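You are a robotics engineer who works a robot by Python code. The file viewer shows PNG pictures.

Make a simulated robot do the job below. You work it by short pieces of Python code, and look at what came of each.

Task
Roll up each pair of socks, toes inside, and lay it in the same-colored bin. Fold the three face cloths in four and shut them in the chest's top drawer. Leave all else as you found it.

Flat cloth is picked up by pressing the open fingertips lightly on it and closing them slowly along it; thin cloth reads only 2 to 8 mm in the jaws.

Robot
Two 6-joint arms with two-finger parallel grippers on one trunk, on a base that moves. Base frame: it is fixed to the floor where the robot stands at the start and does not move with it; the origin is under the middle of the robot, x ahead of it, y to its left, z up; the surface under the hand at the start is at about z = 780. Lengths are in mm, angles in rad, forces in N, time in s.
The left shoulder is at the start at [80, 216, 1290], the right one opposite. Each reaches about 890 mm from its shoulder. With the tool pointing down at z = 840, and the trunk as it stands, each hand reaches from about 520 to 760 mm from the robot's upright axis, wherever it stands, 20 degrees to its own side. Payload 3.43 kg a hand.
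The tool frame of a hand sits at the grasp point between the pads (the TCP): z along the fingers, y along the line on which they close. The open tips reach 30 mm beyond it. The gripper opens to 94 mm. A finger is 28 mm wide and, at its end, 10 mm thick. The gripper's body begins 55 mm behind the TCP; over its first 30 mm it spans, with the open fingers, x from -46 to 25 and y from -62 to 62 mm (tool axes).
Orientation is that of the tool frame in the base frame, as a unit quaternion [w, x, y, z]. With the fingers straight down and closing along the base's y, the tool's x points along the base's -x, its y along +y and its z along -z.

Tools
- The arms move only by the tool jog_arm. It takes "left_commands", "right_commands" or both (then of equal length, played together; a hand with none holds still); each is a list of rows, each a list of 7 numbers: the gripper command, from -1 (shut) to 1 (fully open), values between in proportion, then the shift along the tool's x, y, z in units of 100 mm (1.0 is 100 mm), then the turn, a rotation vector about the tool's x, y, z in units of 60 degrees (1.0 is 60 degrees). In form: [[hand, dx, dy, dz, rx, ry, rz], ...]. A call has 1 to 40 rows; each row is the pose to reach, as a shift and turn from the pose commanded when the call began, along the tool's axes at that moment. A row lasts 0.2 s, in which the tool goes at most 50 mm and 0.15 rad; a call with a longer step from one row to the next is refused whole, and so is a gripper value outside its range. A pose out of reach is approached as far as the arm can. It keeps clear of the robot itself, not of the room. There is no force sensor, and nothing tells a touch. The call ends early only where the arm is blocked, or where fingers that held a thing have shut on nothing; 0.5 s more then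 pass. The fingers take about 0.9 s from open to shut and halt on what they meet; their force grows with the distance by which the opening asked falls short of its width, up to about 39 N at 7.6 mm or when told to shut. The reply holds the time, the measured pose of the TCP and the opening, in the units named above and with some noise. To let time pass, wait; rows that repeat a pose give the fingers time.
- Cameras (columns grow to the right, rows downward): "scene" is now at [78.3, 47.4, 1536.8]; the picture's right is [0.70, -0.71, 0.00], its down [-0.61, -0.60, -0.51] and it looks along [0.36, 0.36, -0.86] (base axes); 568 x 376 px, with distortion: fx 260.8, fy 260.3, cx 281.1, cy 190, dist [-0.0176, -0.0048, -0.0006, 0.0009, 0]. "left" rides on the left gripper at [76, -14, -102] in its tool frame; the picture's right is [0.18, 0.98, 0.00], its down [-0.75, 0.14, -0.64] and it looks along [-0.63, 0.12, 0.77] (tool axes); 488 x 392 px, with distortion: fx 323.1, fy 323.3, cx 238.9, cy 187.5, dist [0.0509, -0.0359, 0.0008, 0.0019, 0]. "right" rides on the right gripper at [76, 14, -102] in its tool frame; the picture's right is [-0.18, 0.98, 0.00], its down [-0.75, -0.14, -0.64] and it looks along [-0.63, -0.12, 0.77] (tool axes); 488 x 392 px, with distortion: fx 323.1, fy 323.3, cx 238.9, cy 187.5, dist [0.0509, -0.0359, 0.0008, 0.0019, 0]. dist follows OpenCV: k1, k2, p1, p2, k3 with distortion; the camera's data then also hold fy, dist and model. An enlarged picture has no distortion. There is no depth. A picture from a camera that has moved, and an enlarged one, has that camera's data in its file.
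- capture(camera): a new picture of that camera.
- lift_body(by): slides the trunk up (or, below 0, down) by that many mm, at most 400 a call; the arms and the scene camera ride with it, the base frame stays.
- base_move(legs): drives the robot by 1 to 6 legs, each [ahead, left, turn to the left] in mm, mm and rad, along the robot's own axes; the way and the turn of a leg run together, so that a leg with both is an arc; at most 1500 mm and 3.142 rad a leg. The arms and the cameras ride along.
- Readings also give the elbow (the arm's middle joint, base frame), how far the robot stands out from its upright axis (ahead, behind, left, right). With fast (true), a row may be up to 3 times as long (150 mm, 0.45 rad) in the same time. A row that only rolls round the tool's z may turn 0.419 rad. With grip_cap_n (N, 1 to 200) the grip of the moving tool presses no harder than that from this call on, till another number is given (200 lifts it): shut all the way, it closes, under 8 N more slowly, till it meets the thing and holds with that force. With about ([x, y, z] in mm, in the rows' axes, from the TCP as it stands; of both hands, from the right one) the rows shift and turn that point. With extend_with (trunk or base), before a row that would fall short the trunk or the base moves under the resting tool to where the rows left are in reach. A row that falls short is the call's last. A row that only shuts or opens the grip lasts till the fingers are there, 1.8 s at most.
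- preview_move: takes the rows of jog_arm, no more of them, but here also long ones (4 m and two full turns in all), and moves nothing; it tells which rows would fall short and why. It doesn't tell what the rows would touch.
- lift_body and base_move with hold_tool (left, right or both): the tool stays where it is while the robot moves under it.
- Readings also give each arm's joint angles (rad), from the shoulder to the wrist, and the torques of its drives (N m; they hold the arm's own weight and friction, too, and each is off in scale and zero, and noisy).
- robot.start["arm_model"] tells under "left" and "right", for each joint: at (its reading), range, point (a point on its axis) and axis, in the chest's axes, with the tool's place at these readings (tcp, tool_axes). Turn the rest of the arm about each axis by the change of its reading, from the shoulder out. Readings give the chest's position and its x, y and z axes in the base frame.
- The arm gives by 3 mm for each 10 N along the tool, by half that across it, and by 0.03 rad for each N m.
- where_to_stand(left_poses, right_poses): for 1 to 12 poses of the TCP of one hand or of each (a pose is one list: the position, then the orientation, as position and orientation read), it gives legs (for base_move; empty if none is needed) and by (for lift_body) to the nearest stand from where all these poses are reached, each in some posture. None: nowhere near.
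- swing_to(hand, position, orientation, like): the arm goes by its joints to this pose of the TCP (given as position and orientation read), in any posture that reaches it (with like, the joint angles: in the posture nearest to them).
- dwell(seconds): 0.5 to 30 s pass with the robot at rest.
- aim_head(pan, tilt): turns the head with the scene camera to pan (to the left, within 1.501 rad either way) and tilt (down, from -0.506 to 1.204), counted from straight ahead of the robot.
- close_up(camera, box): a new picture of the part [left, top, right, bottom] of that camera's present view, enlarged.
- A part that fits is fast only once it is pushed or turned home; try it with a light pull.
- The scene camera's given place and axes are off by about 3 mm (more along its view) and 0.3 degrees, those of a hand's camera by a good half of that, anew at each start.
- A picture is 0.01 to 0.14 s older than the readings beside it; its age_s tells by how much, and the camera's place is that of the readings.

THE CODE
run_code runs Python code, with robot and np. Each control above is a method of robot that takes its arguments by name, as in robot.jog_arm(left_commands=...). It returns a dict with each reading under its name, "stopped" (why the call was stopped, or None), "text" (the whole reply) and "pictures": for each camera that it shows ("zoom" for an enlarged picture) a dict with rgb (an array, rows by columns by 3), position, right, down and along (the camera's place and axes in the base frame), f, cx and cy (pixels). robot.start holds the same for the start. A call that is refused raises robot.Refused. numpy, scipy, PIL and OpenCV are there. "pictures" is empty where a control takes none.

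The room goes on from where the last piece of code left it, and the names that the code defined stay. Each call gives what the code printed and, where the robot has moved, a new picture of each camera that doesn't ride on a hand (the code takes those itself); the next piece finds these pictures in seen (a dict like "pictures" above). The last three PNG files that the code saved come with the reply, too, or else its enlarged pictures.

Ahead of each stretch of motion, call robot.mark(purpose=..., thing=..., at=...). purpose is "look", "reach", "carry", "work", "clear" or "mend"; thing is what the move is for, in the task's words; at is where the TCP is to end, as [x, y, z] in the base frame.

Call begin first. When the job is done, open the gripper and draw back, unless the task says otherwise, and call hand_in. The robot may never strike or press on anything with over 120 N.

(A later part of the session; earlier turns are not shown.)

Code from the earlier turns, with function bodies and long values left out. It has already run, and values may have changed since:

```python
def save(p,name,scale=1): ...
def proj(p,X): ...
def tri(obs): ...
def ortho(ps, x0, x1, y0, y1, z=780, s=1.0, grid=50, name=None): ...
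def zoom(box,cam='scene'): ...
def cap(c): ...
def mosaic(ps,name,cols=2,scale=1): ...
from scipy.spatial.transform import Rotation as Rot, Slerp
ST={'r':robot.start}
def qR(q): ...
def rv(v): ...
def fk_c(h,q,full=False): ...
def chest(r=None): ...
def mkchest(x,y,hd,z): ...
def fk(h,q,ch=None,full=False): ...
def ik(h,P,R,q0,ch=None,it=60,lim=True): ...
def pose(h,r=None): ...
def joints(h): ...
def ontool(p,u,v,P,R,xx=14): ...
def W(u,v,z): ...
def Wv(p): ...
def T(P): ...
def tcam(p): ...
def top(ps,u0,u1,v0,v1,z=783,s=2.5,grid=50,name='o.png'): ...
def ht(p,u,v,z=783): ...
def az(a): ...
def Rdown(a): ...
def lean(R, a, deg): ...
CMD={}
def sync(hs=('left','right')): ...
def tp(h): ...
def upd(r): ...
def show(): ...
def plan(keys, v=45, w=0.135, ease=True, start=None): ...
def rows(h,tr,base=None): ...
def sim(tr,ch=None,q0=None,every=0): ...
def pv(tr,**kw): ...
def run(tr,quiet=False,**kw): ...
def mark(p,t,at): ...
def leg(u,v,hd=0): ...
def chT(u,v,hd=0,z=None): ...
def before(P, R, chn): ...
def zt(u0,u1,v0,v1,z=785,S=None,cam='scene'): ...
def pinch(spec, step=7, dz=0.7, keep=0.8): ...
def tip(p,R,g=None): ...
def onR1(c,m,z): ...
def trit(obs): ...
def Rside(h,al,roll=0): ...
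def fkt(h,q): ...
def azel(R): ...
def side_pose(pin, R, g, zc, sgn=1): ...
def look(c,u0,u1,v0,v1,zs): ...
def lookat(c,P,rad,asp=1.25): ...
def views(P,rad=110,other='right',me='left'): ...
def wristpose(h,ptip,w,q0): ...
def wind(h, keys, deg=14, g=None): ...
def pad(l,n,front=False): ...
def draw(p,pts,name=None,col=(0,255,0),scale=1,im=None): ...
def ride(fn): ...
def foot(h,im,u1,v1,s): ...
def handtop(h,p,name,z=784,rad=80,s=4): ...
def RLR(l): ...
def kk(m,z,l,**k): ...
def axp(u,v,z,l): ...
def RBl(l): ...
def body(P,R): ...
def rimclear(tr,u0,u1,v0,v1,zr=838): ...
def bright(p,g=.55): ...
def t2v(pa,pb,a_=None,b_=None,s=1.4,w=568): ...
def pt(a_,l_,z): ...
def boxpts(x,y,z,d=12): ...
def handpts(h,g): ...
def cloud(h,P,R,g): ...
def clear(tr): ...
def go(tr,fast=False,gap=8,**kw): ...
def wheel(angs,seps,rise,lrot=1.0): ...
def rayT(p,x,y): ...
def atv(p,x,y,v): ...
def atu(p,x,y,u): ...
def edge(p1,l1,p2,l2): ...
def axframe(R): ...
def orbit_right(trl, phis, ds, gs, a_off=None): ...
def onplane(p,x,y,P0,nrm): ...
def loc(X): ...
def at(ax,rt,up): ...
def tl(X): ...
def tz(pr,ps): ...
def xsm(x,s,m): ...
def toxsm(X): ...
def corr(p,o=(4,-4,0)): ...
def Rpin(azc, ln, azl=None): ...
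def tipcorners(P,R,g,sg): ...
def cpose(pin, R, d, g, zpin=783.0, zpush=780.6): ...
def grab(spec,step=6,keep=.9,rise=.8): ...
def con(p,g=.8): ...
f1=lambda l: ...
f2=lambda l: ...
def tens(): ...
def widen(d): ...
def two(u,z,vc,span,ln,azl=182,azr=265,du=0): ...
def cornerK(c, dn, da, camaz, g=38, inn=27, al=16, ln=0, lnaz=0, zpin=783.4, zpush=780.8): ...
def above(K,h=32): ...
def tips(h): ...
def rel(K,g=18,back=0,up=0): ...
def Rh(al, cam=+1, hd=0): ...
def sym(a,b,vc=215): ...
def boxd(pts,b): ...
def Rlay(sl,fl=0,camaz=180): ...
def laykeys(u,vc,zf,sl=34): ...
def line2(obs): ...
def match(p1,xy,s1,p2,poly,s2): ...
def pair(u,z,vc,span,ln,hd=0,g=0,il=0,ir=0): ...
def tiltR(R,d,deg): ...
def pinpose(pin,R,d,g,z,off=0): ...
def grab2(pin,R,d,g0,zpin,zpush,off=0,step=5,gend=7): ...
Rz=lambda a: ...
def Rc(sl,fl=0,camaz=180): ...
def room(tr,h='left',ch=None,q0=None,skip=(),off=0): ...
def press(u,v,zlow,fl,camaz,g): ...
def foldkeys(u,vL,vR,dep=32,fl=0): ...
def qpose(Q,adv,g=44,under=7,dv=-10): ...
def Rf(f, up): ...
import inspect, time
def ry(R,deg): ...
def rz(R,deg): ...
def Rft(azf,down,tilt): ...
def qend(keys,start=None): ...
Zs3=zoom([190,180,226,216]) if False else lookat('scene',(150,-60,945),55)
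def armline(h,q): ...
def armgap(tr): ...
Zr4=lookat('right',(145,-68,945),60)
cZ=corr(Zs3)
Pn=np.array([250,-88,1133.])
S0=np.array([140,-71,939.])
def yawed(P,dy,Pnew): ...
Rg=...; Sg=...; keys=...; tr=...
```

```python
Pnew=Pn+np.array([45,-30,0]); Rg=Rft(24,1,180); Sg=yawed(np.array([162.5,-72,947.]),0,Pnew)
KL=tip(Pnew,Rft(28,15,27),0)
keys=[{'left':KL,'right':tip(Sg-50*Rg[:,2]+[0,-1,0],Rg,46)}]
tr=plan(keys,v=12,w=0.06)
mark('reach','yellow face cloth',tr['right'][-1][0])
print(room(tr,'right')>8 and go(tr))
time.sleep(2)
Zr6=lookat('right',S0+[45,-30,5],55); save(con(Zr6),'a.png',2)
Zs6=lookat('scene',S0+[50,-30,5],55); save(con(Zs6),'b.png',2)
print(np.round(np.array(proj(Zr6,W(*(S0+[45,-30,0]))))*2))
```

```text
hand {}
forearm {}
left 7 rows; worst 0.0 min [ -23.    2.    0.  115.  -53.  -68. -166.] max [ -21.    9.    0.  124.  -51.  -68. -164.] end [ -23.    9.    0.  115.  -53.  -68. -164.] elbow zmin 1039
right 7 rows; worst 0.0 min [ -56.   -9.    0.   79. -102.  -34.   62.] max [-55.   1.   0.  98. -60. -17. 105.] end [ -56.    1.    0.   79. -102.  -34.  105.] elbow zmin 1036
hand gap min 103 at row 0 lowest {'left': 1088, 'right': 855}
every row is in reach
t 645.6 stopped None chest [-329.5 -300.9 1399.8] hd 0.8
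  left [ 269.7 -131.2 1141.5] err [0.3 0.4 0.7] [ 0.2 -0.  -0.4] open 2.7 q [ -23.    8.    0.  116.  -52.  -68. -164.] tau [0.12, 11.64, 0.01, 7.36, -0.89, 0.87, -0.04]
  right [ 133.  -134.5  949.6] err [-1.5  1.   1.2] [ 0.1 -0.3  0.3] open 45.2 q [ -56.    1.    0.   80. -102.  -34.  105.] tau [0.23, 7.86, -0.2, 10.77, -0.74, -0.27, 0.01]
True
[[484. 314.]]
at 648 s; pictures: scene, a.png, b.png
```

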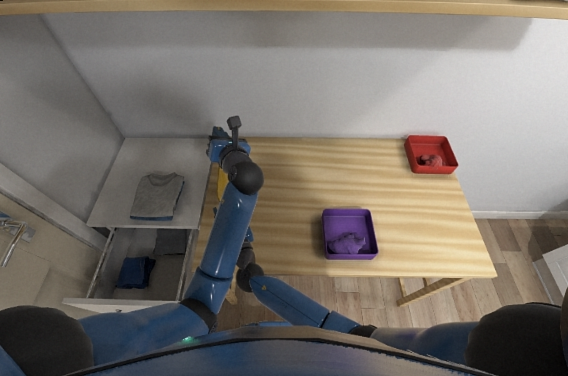

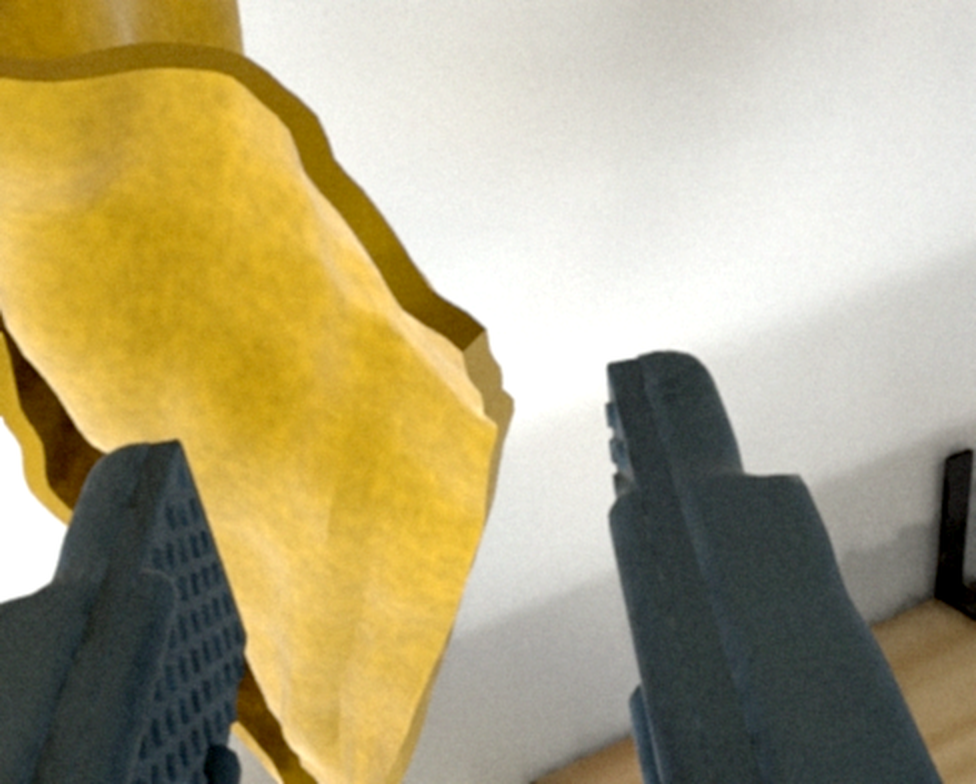

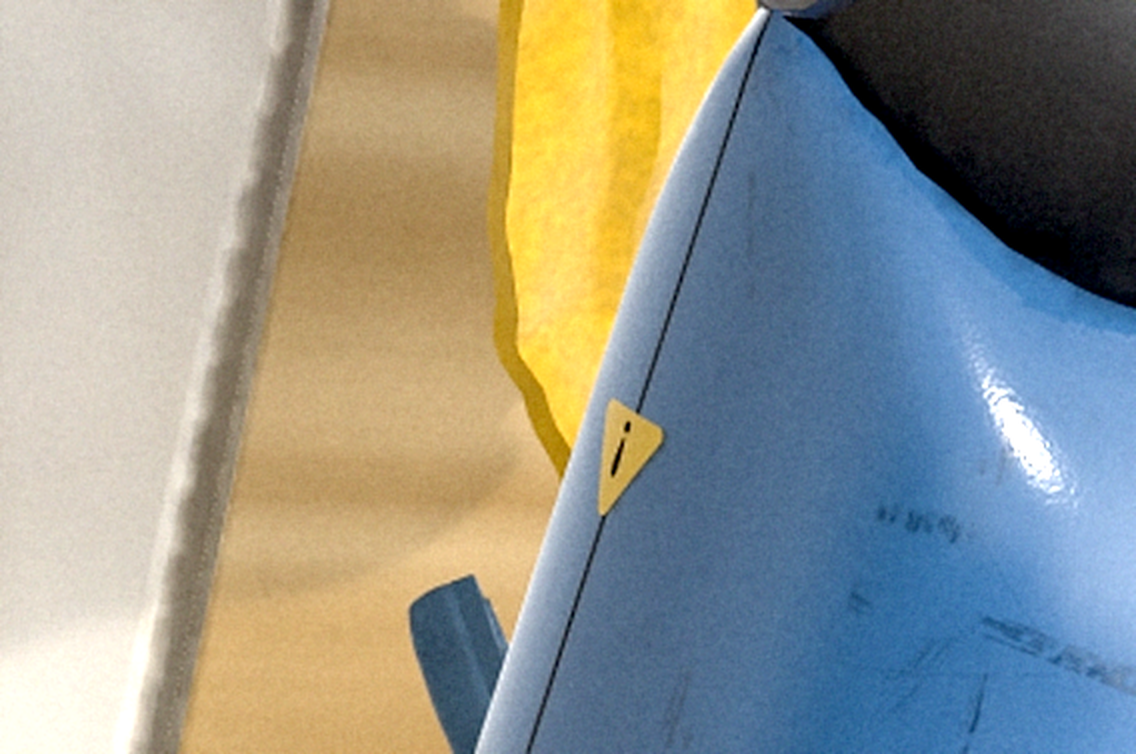

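```python
cZ=corr(Zs6)
print('bend',trit([(Zr6,502/2,408/2),(cZ,505/2,352/2)]))
print('S',match(Zr6,(474,340),2,cZ,[(505,352),(570,470),(620,560)],2))
Z4s=dict(Zr4); Z4s['position']=np.array(Zr4['position'])+Wv(45,-29.5,0) if len(inspect.signature(Wv).parameters)==3 else np.array(Zr4['position'])+Wv([45,-29.5,0])
for n,a,b in [('S',(487,277),(474,340)),('bend',(490,395),(502,408)),('l1',(425,247),(418,300)),('l2',(295,115),(305,120)),('l3',(200,58),(225,58))]:
    print(n,trit([(Z4s,a[0]/2,a[1]/2),(Zr6,b[0]/2,b[1]/2)]))
print(tips('right'),Sg)
```

```text
bend (array([191. , -98.3, 955.5]), array([0.3, 0.3]))
S (0.0, [186.8, -102.3, 942.7], [545.0, 425.0])
S (array([398.6, -63.4, 965.1]), array([72.4, 72.4]))
bend (array([375.7, -73.4, 967.9]), array([80.9, 80.9]))
l1 (array([404.6, -69.4, 958.9]), array([63.5, 63.5]))
l2 (array([469.8, -53. , 940.9]), array([37.2, 37.2]))
l3 (array([465.8, -68.2, 927.6]), array([25.2, 25.2]))
[ 161.8 -123.3  947.9] [ 207.5 -102.   947. ]
at 648 s; pictures: none, as the robot has not moved
```

```python
Sg=np.array([210,-98.5,947.])
tr=plan([{'right':tip(Sg,Rg,40)}],v=14,w=0.06)
mark('reach','yellow face cloth',tr['right'][-1][0])
print(go(tr))
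Zr7=lookat('right',Sg-[10,3,0],50); save(con(Zr7),'a.png',2)
Zs7=lookat('scene',Sg-[10,3,0],55); save(con(Zs7),'b.png',2)
```

```text
right 5 rows; worst 0.0 min [ -55.    2.    0.   69. -107.  -33.  106.] max [ -52.   10.    0.   78. -103.  -31.  111.] end [ -52.   10.    0.   69. -107.  -31.  111.] elbow zmin 1039
hand gap min 101 at row 4 lowest {'right': 854}
every row is in reach
t 650.3 stopped None chest [-329.3 -300.9 1399.8] hd 0.8
  left [ 269.8 -131.2 1141.4] err [0.4 0.4 0.6] [ 0.1 -0.1 -0.4] open 2.7 q [ -23.    8.    0.  116.  -52.  -68. -164.] tau [-0.06, 11.21, -0.01, 7.49, -0.96, 0.93, 0.01]
  right [ 181.2 -109.9  948.6] err [-1.4  0.8  1.1] [ 0.1 -0.4  0.3] open 39.4 q [ -52.   10.    0.   69. -108.  -31.  111.] tau [-0.36, 9.6, 0.08, 11.04, -0.65, -0.44, 0.0]
True
at 651 s; pictures: scene, a.png, b.png
```

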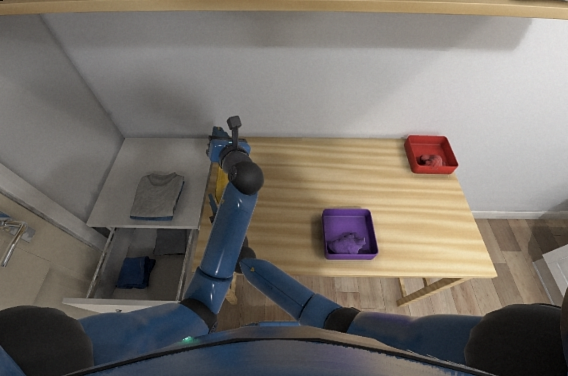

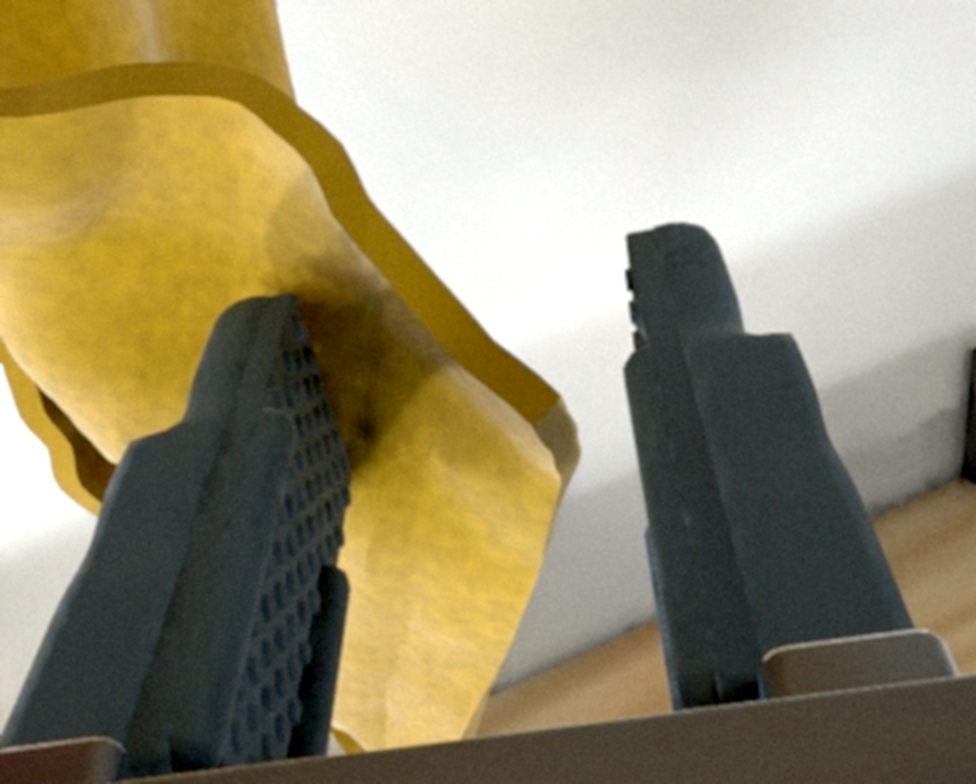

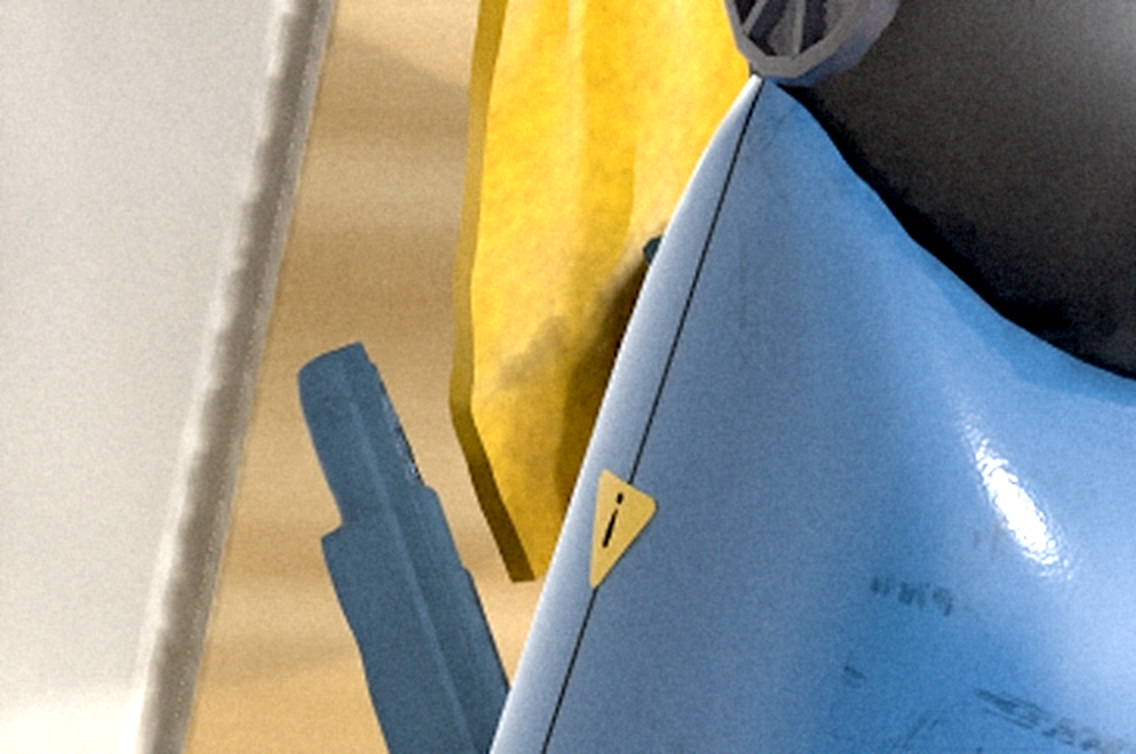

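```python
cZ=corr(Zs7)
pR=T(ST['r']['right']['position']) if False else None
tp_=np.array(tips('right'))+[-1.4,0.8,1.1]
for n,a,b in [('S',(548,410),(522,580)),('bend',(568,465),(460,410))]:
    P,e=trit([(Zr7,a[0]/2,a[1]/2),(cZ,b[0]/2,b[1]/2)])
    print(n,P,e,'tool',np.round(Rg.T@(P-tp_),1))
print(match(Zr7,(515,620),2,cZ,[(490,0),(472,150),(460,410)],2))
P=np.array(match(Zr7,(515,620),2,cZ,[(490,0),(472,150),(460,410)],2)[1]); print(np.round(Rg.T@(P-tp_),1))
```

```text
S [ 176.  -102.   937.7] [1.2 1.2] tool [ 11.    9.4 -31.3]
bend [192.2 -94.7 957.2] [1. 1.] tool [ -8.8   9.4 -13.9]
(0.0, [213.6, -101.0, 997.1], [475.0, 123.0])
[-49.   -5.    2.4]
at 651 s; pictures: none, as the robot has not moved
```

```python
Sg2=Sg+3*Rg[:,2]+3*Rg[:,1]+[0,0,1]
tr=plan([{'right':tip(Sg2,Rg,22)},{'right':tip(Sg2,Rg,0)}],v=14,w=0.06)
print([np.round(k[2]) for k in tr['right']])
tr={'right':[tip(Sg2,Rg,26),tip(Sg2,Rg,0)]}
mark('reach','yellow face cloth',tr['right'][-1][0])
print(go(tr))
Zr8=lookat('right',Sg-[10,3,0],50); save(con(Zr8),'a.png',2)
Zs8=lookat('scene',Sg-[10,3,0],55); save(con(Zs8),'b.png',2)
```

```text
[np.float64(22.0), np.float64(0.0)]
right 2 rows; worst 0.0 min [ -52.   10.    0.   68. -107.  -31.  111.] max [ -52.   10.    0.   68. -107.  -31.  111.] end [ -52.   10.    0.   68. -107.  -31.  111.] elbow zmin 1050
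hand gap min 101 at row 0 lowest {'right': 855}
every row is in reach
t 651.4 stopped None chest [-329.3 -300.9 1399.8] hd 0.8
  left [ 269.8 -131.2 1141.4] err [0.4 0.4 0.6] [ 0.1 -0.1 -0.4] open 2.7 q [ -23.    8.    0.  116.  -52.  -68. -164.] tau [-0.12, 11.24, -0.01, 7.56, -0.93, 0.93, 0.02]
  right [ 183.  -105.6  949.5] err [-1.1  1.2  1. ] [ 0.2 -0.4  0.2] open 5.9 q [ -52.   10.    0.   69. -108.  -31.  111.] tau [-0.01, 9.46, -0.02, 10.85, -0.7, -0.4, 0.01]
True
at 652 s; pictures: scene, a.png, b.png
```

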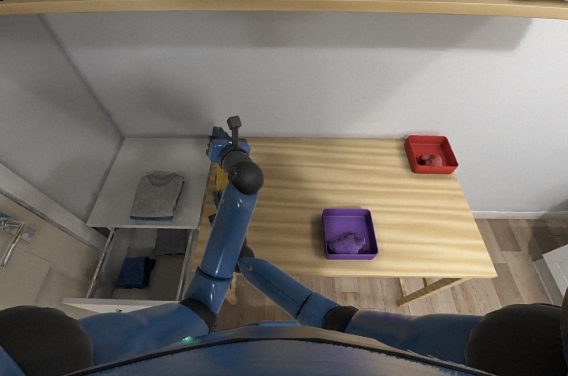

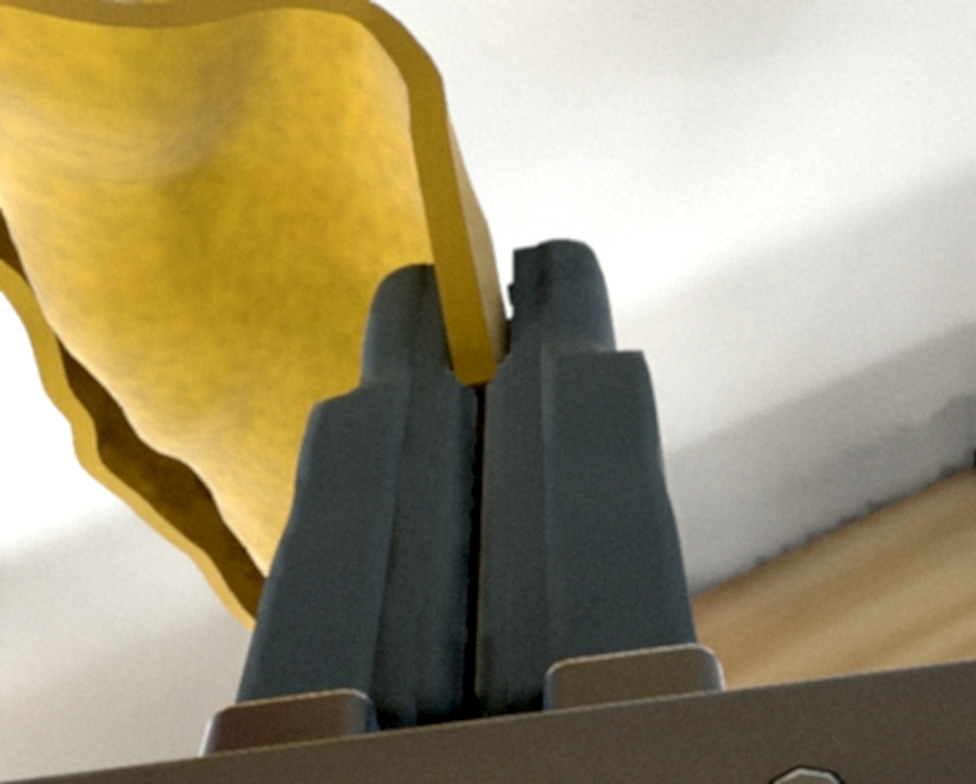

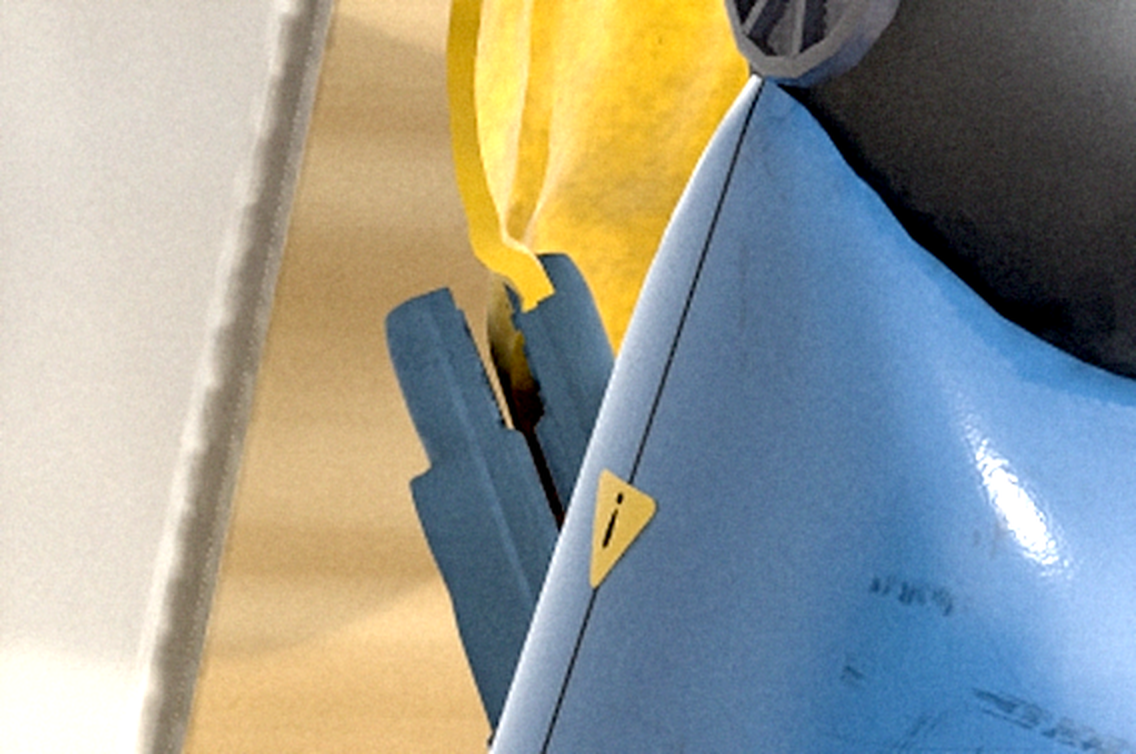

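```python
r=robot.capture(camera='right'); print({k:v for k,v in r.items() if k not in ('pictures','text')}.keys()); print(r['text'][:900])
Zr8=lookat('right',Sg-[16,5,0],24); save(bright(Zr8),'a.png',2)
Zs8=lookat('scene',Sg-[10,3,0],28); save(bright(Zs8),'b.png',2)
```

```text
dict_keys(['stopped', 'taken'])
taken
at 652 s; pictures: a.png, b.png
```

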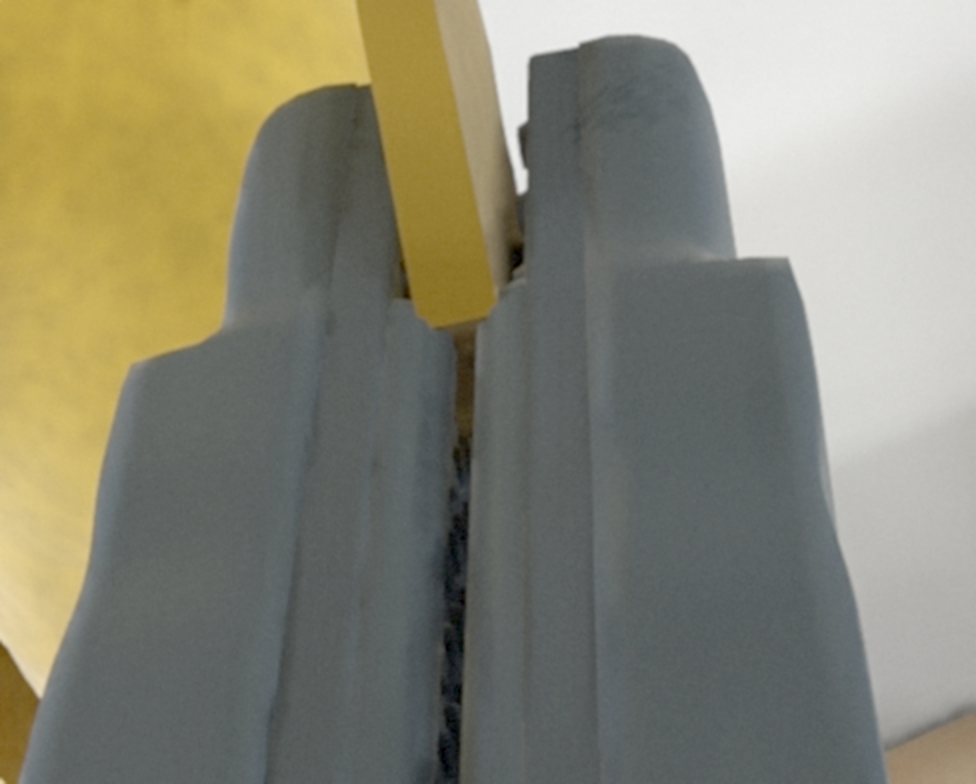

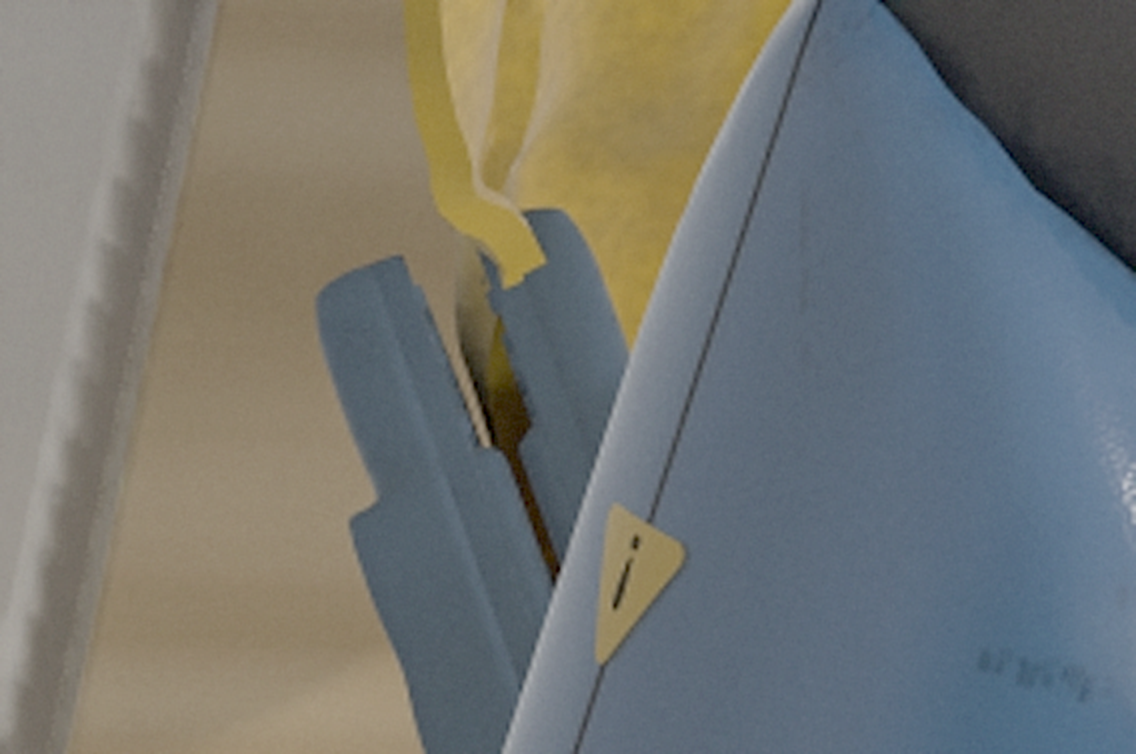

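```python
print({h:np.round(k[1].T,2).tolist() for h,k in pair(130,1055,-203,195,27,il=-5,ir=20).items()})
KE=pair(130,1058,-203,194,27,il=-4,ir=18)
def tipof(K): return K[0]+30*K[1][:,2]
L0,R0_=np.array(tips('left')),np.array(tips('right')); L1,R1_=tipof(KE['left']),tipof(KE['right'])
print(L0,R0_,L1,R1_)
sl={h:Slerp([0,1],Rot.from_matrix([CMD[h][1],KE[h][1]])) for h in KE}
d0=(R0_-L0); n0=np.linalg.norm(d0); d1=R1_-L1; n1=np.linalg.norm(d1)
om=np.arccos(d0@d1/n0/n1)
keys=[]
for s in (0.15,0.3,0.45,0.6,0.8,1.0):
    d=(np.sin((1-s)*om)*d0/n0+np.sin(s*om)*d1/n1)/np.sin(om)
    Ln=n0+(n1-n0)*min(1,s/0.3)-6*np.sin(np.pi*s)
    L=L0+(L1-L0)*np.array([s**1.5,s,s**2.2])
    keys.append({'left':tip(L,sl['left'](s).as_matrix(),0),'right':tip(L+Ln*d,sl['right'](s).as_matrix(),0)})
tr=plan(keys,v=30,w=0.1); print(armgap(tr)); sim(tr); clear(tr); pv(tr); print(room(tr,'left'),room(tr,'right'))
print(np.round([np.linalg.norm(tipof(a)-tipof(b)) for a,b in zip(tr['left'],tr['right'])]))
```

```text
{'left': [[-0.04, 1.0, 0.08], [0.89, -0.0, 0.45], [0.45, 0.09, -0.89]], 'right': [[0.16, -0.94, -0.3], [-0.89, 0.0, -0.45], [0.43, 0.34, -0.84]]}
[ 295. -118. 1133.] [211.5 -94.5 947.9] [ 130. -106. 1058.] [ 130. -300. 1058.]
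[140. 142. 144. 147. 152. 158. 164. 170. 177. 184. 191. 198. 205. 208. 209. 209. 210. 211. 213. 214.]
left 20 rows; worst 10.4 min [ -24.    3.    0.  115.  -53. -115. -162.] max [ -9.  15.   0. 139.  -8. -70. -87.] end [  -9.    3.    0.  139.   -8. -115.  -87.] elbow zmin 1040
right 20 rows; worst 0.0 min [ -51.   -8.    0.   72. -104. -107.  -64.] max [-24.   8.   0. 133.  12. -17. 105.] end [ -27.    6.    0.  133.    5. -107.  -64.] elbow zmin 1036
hand gap min 83 at row 8 lowest {'left': 1052, 'right': 858}
left hand would fall short: row 18 (row 18: joint 5 at its end (1 is at the shoulder); short by 7.0 mm and 0.052 rad; another posture of the arm reaches the last pose; with extend_with the robot looks for a place from which the rows are in reach)
hand {}
forearm {}
hand {}
forearm {}
251 78
[203. 200. 197. 195. 192. 189. 188. 188. 188. 188. 188. 188. 189. 190. 191. 190. 190. 191. 193. 194.]
at 652 s; pictures: scene
```

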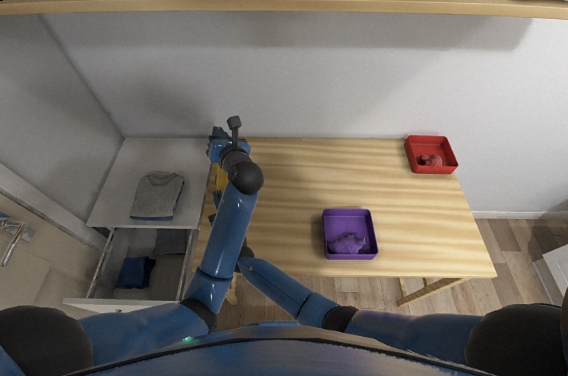

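```python
def swingkeys(KE):
    L0,R0_=np.array(tips('left')),np.array(tips('right')); L1,R1_=tipof(KE['left']),tipof(KE['right'])
    sl={h:Slerp([0,1],Rot.from_matrix([CMD[h][1],KE[h][1]])) for h in KE}
    d0=(R0_-L0); n0=np.linalg.norm(d0); d1=R1_-L1; n1=np.linalg.norm(d1); om=np.arccos(d0@d1/n0/n1); keys=[]
    for s in (0.15,0.3,0.45,0.6,0.8,1.0):
        d=(np.sin((1-s)*om)*d0/n0+np.sin(s*om)*d1/n1)/np.sin(om)
        Ln=n0+(n1-n0)*min(1,s/0.3)-4*np.sin(np.pi*s)
        L=L0+(L1-L0)*np.array([s**1.5,s,s**2.0])
        keys.append({'left':tip(L,sl['left'](s).as_matrix(),0),'right':tip(L+Ln*d,sl['right'](s).as_matrix(),0)})
    return keys
KE=pair(130,1048,-203,195,33,il=-4,ir=18)
tr=plan(swingkeys(KE),v=30,w=0.1)
mark('work','yellow face cloth',tr['right'][-1][0])
print(min(armgap(tr)), go(tr))
time.sleep(2)
Zs=lookat('scene',(140,-203,950),170); save(con(Zs),'a.png',2)
pr=cap('right'); pl=cap('left'); mosaic([pl,pr],'b.png',2,1.5)
```

```text
left 20 rows; worst 0.0 min [ -23.   -3.    0.  116.  -52. -107. -162.] max [ -9.  13.   0. 141.  -9. -70. -85.] end [  -9.   -3.    0.  141.   -9. -105.  -85.] elbow zmin 1036
right 20 rows; worst 0.0 min [ -51.   -9.    0.   72. -104.  -98.  -66.] max [-25.   8.   0. 134.   9. -17. 105.] end [-28.   0.   0. 134.   1. -98. -66.] elbow zmin 1036
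hand gap min 86 at row 7 lowest {'left': 1041, 'right': 857}
every row is in reach
t 656.5 stopped None chest [-329.5 -300.5 1399.8] hd 0.8
  left [ 113.9 -106.4 1073.8] err [0.2 1.2 0.7] [ 0.2  0.  -0.1] open 2.7 q [  -9.   -3.    0.  141.   -9. -105.  -85.] tau [0.21, 6.22, 0.05, 6.43, -0.2, 0.75, 0.19]
  right [ 112.5 -308.5 1072.9] err [-2.   1.2  1. ] [-0.1 -0.4 -0.2] open 4.3 q [-29.   0.   0. 135.   0. -97. -65.] tau [-0.14, 6.66, -0.23, 8.46, -0.1, 0.54, 0.02]
140.0 True
at 659 s; pictures: scene, a.png, b.png
```

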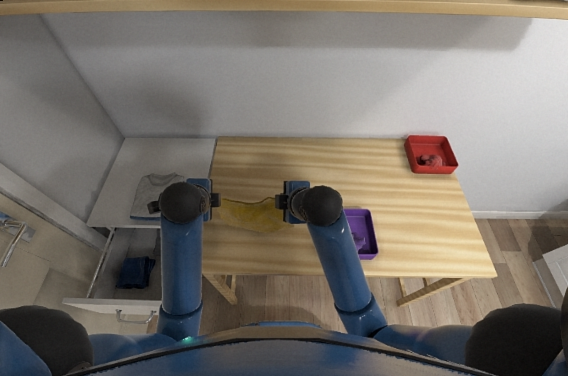

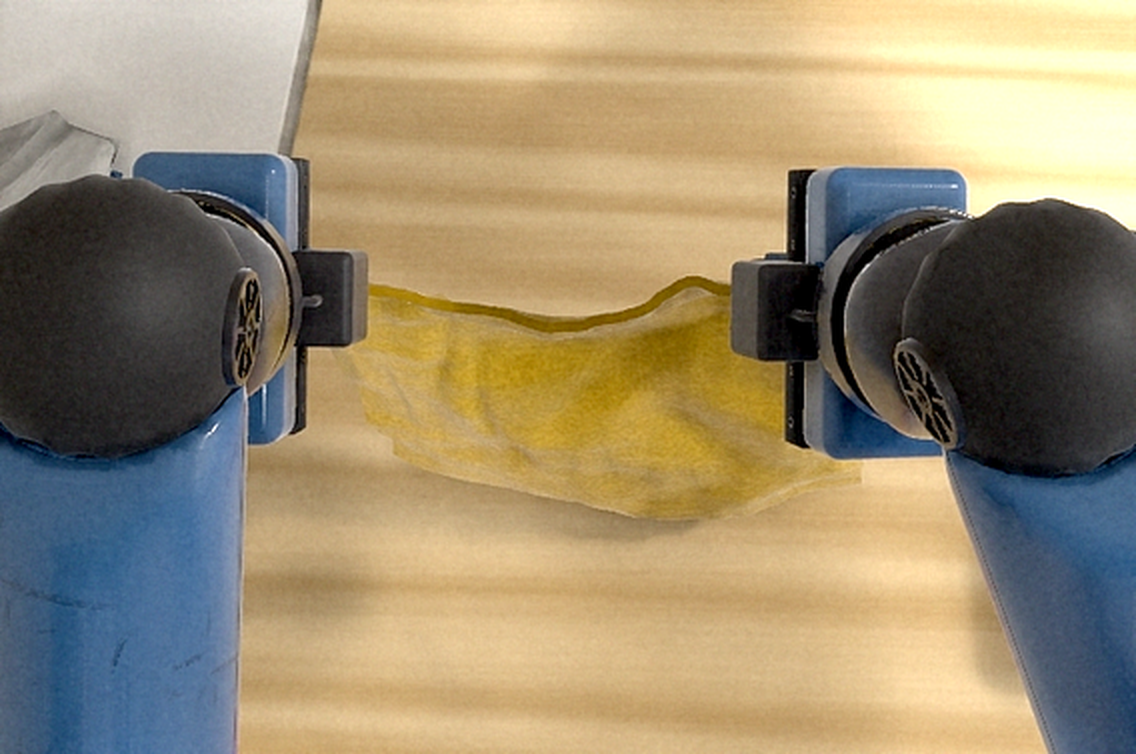

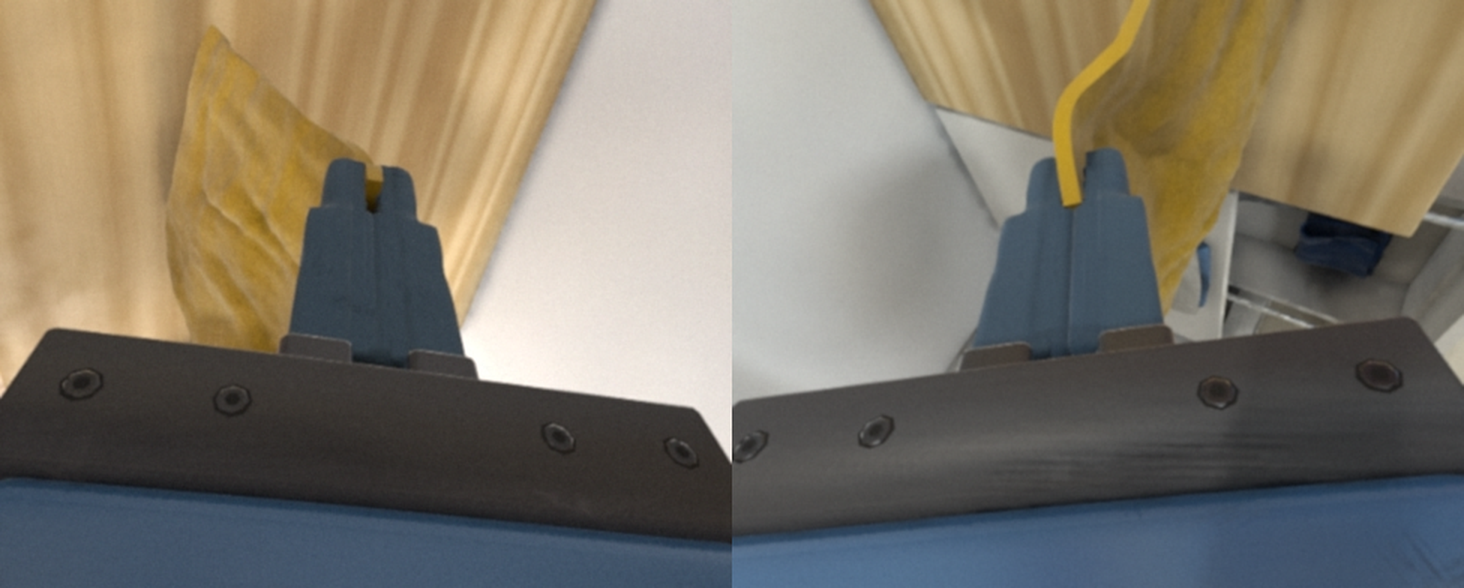

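```python
keys=[pair(150,1018,-203,204,31,il=-4,ir=27),pair(195,966,-203,205,28,il=-4,ir=28),pair(255,915,-203,205,24,il=-4,ir=28),pair(310,883,-203,205,20,il=-4,ir=28)]
tr=plan(keys,v=22,w=0.08)
mark('work','yellow face cloth',tr['right'][-1][0])
print(room(tr,'left')>8 and room(tr,'right')>8 and go(tr))
time.sleep(1)
Zs=lookat('scene',(220,-203,800),170); save(con(Zs),'a.png',2)
pr=cap('right'); pl=cap('left'); mosaic([pl,pr],'b.png',2,1.5)
top([corr(Zs)],60,360,-380,-30,z=784,s=2.5,grid=50,name='c.png')
```

```text
hand {}
forearm {}
hand {}
forearm {}
left 13 rows; worst 0.0 min [  -9.   -3.    0.   80.   -9. -104.  -86.] max [ -5.  21.   0. 139.  -5. -82. -85.] end [ -5.  21.   0.  80.  -5. -82. -86.] elbow zmin 1036
right 13 rows; worst 0.0 min [-26.  -1.   0.  73.   5. -95. -86.] max [-11.  23.   0. 133.  25. -73. -67.] end [-11.  23.   0.  73.  25. -73. -86.] elbow zmin 1037
hand gap min 103 at row 0 lowest {'left': 878, 'right': 873}
every row is in reach
t 661.8 stopped None chest [-329.3 -300.9 1399.8] hd 0.8
  left [ 299.9 -101.7  911.7] err [0.1 0.9 0.6] [ 0.1  0.1 -0.2] open 2.7 q [ -5.  21.   0.  81.  -5. -82. -86.] tau [-0.06, 14.67, -0.02, 7.98, -0.2, 0.28, 0.07]
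  right [ 300.2 -318.3  909.6] err [-0.8  1.3  1.7] [-0.1 -0.5 -0. ] open 4.3 q [-11.  23.   0.  74.  25. -73. -86.] tau [-0.49, 12.45, -0.21, 10.61, 0.4, 0.35, 0.08]
True
at 662 s; pictures: scene, a.png, b.png, c.png
```

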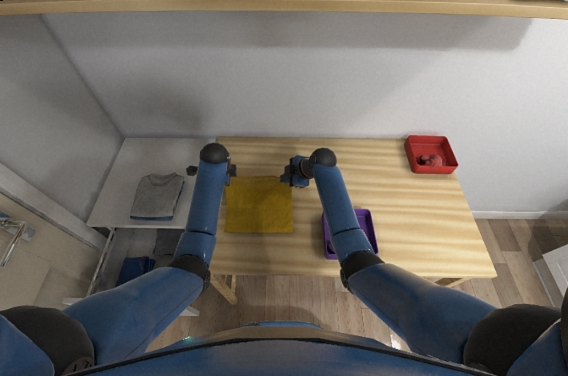

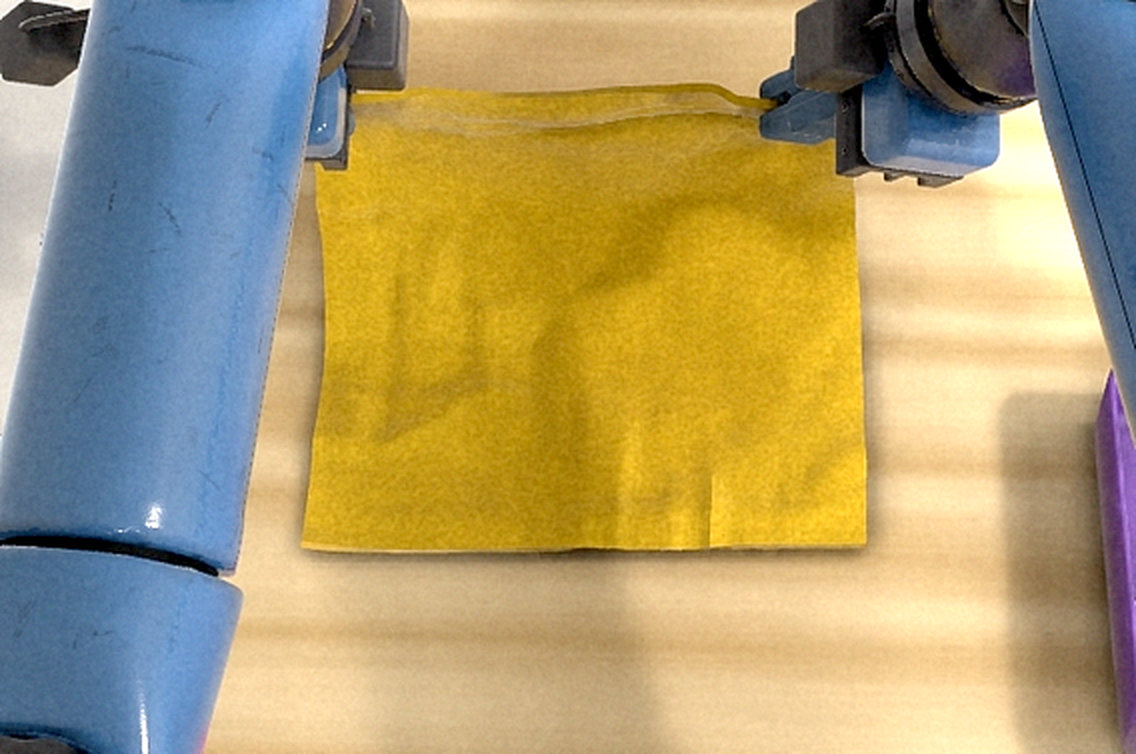

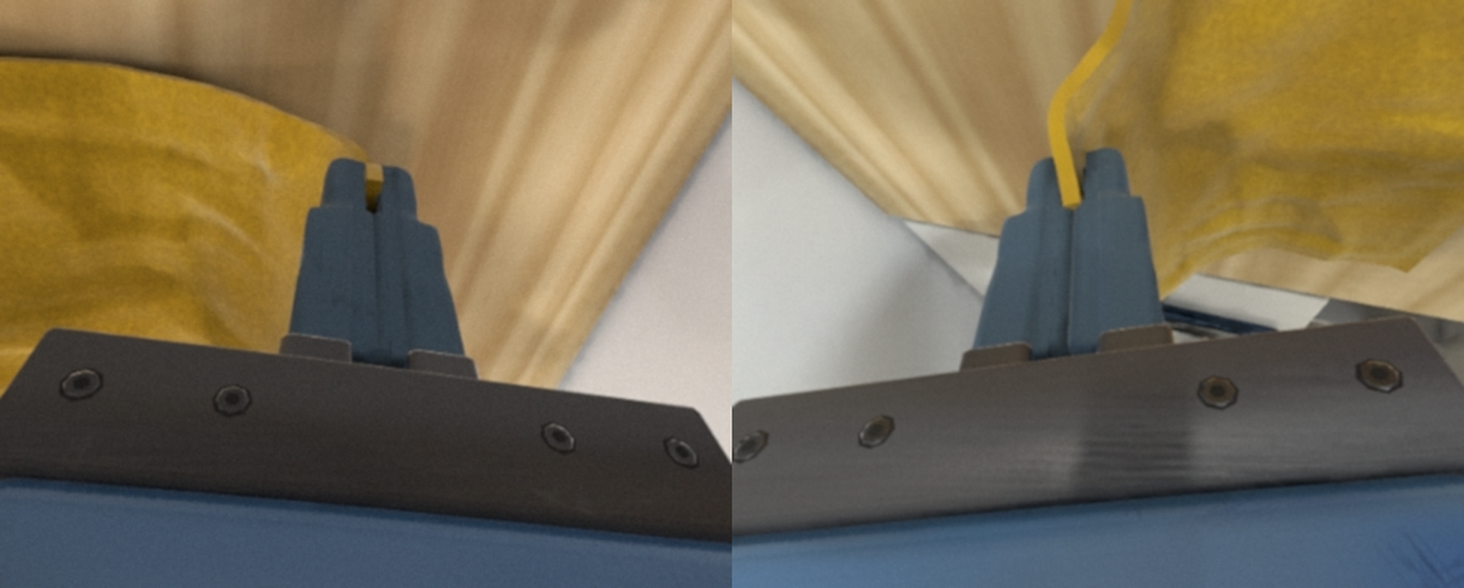

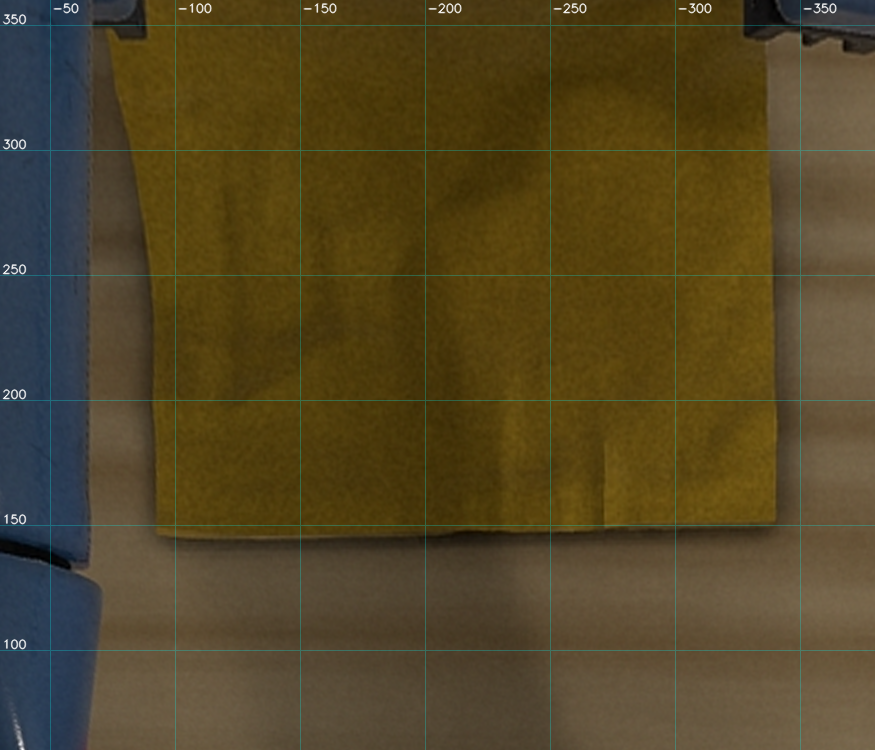

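```python
keys=[pair(272,884,-205,205,24,il=-4,ir=28),pair(232,876,-207,205,29,il=-4,ir=28),pair(198,855,-209,205,34,il=-4,ir=28),pair(174,826,-210,205,38,il=-4,ir=28),pair(161,805,-210,205,40,il=-4,ir=28)]
tr=plan(keys,v=20,w=0.08)
mark('work','yellow face cloth',tr['right'][-1][0])
print(room(tr,'left')>8 and room(tr,'right')>8 and go(tr))
time.sleep(0.5)
Zs=lookat('scene',(200,-215,790),150); save(con(Zs),'a.png',2)
Zl=lookat('left',np.array(tips('left'))+[10,0,-8],65); Zr=lookat('right',np.array(tips('right'))+[10,-15,-8],65); mosaic([Zl,Zr],'b.png',2,1.5)
top([corr(Zs)],90,320,-380,-50,z=786,s=3,grid=50,name='c.png')
```

```text
hand {'table': (17, 10)}
forearm {}
hand {'table': (12, 10), 'purple': (-3, 10)}
forearm {}
False
at 662 s; pictures: a.png, b.png, c.png
```

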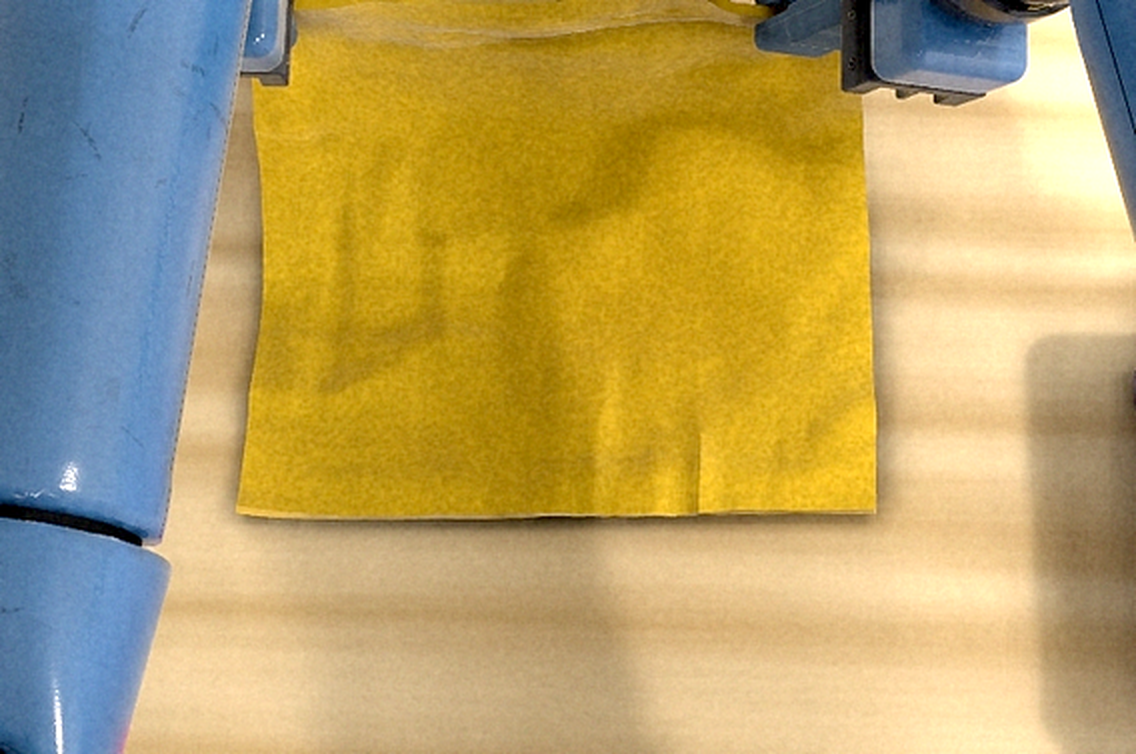

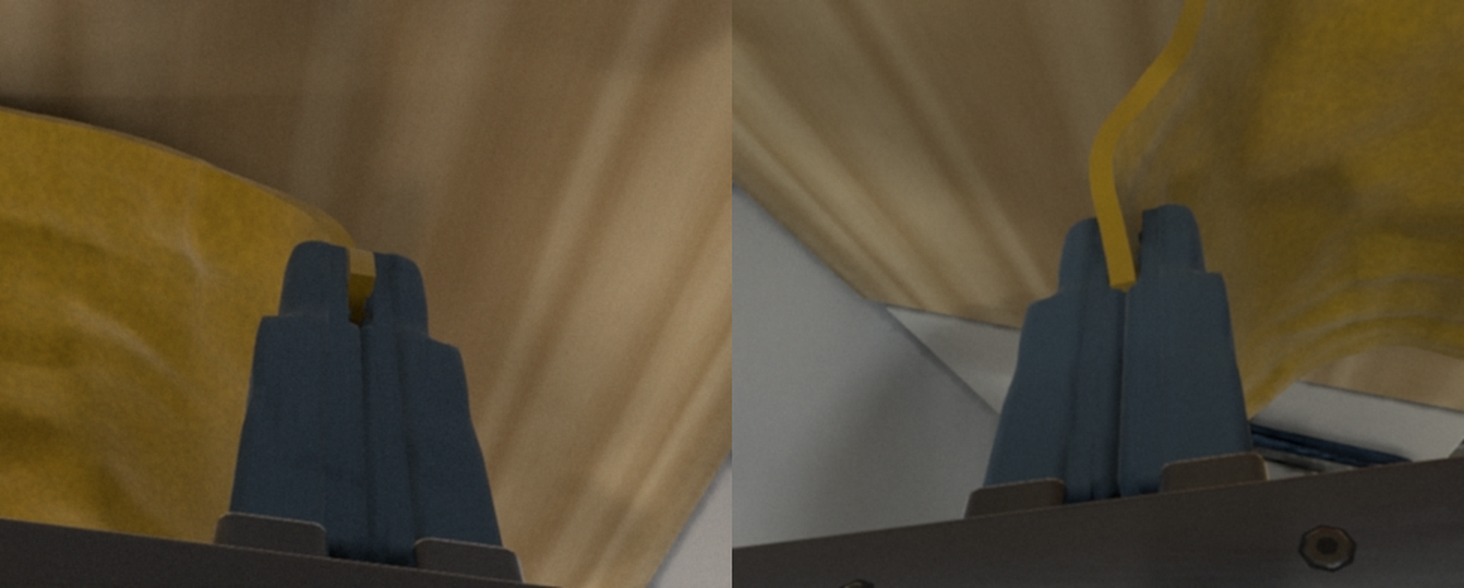

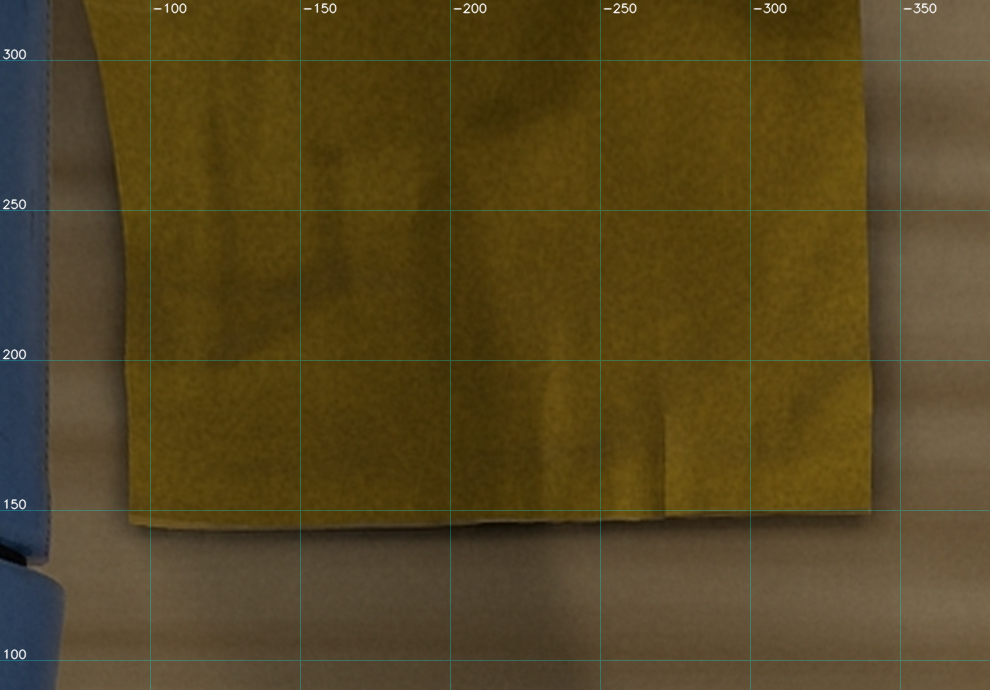

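```python
for ln,ir in [(40,20),(40,14),(34,20),(34,16),(30,20)]:
    K=pair(158,800,-210,205,ln,il=-4,ir=ir)
    print(ln,ir); print(room({'right':[K['right']]},'right'))
```

```text
40 20
hand {'table': (9, 0), 'purple': (7, 0)}
forearm {}
7
40 14
hand {'table': (10, 0), 'purple': (18, 0)}
forearm {}
10
34 20
hand {'table': (9, 0), 'purple': (14, 0)}
forearm {}
9
34 16
hand {'table': (10, 0), 'purple': (22, 0)}
forearm {}
10
30 20
hand {'table': (10, 0), 'purple': (19, 0)}
forearm {}
10
at 662 s; pictures: none, as the robot has not moved
```

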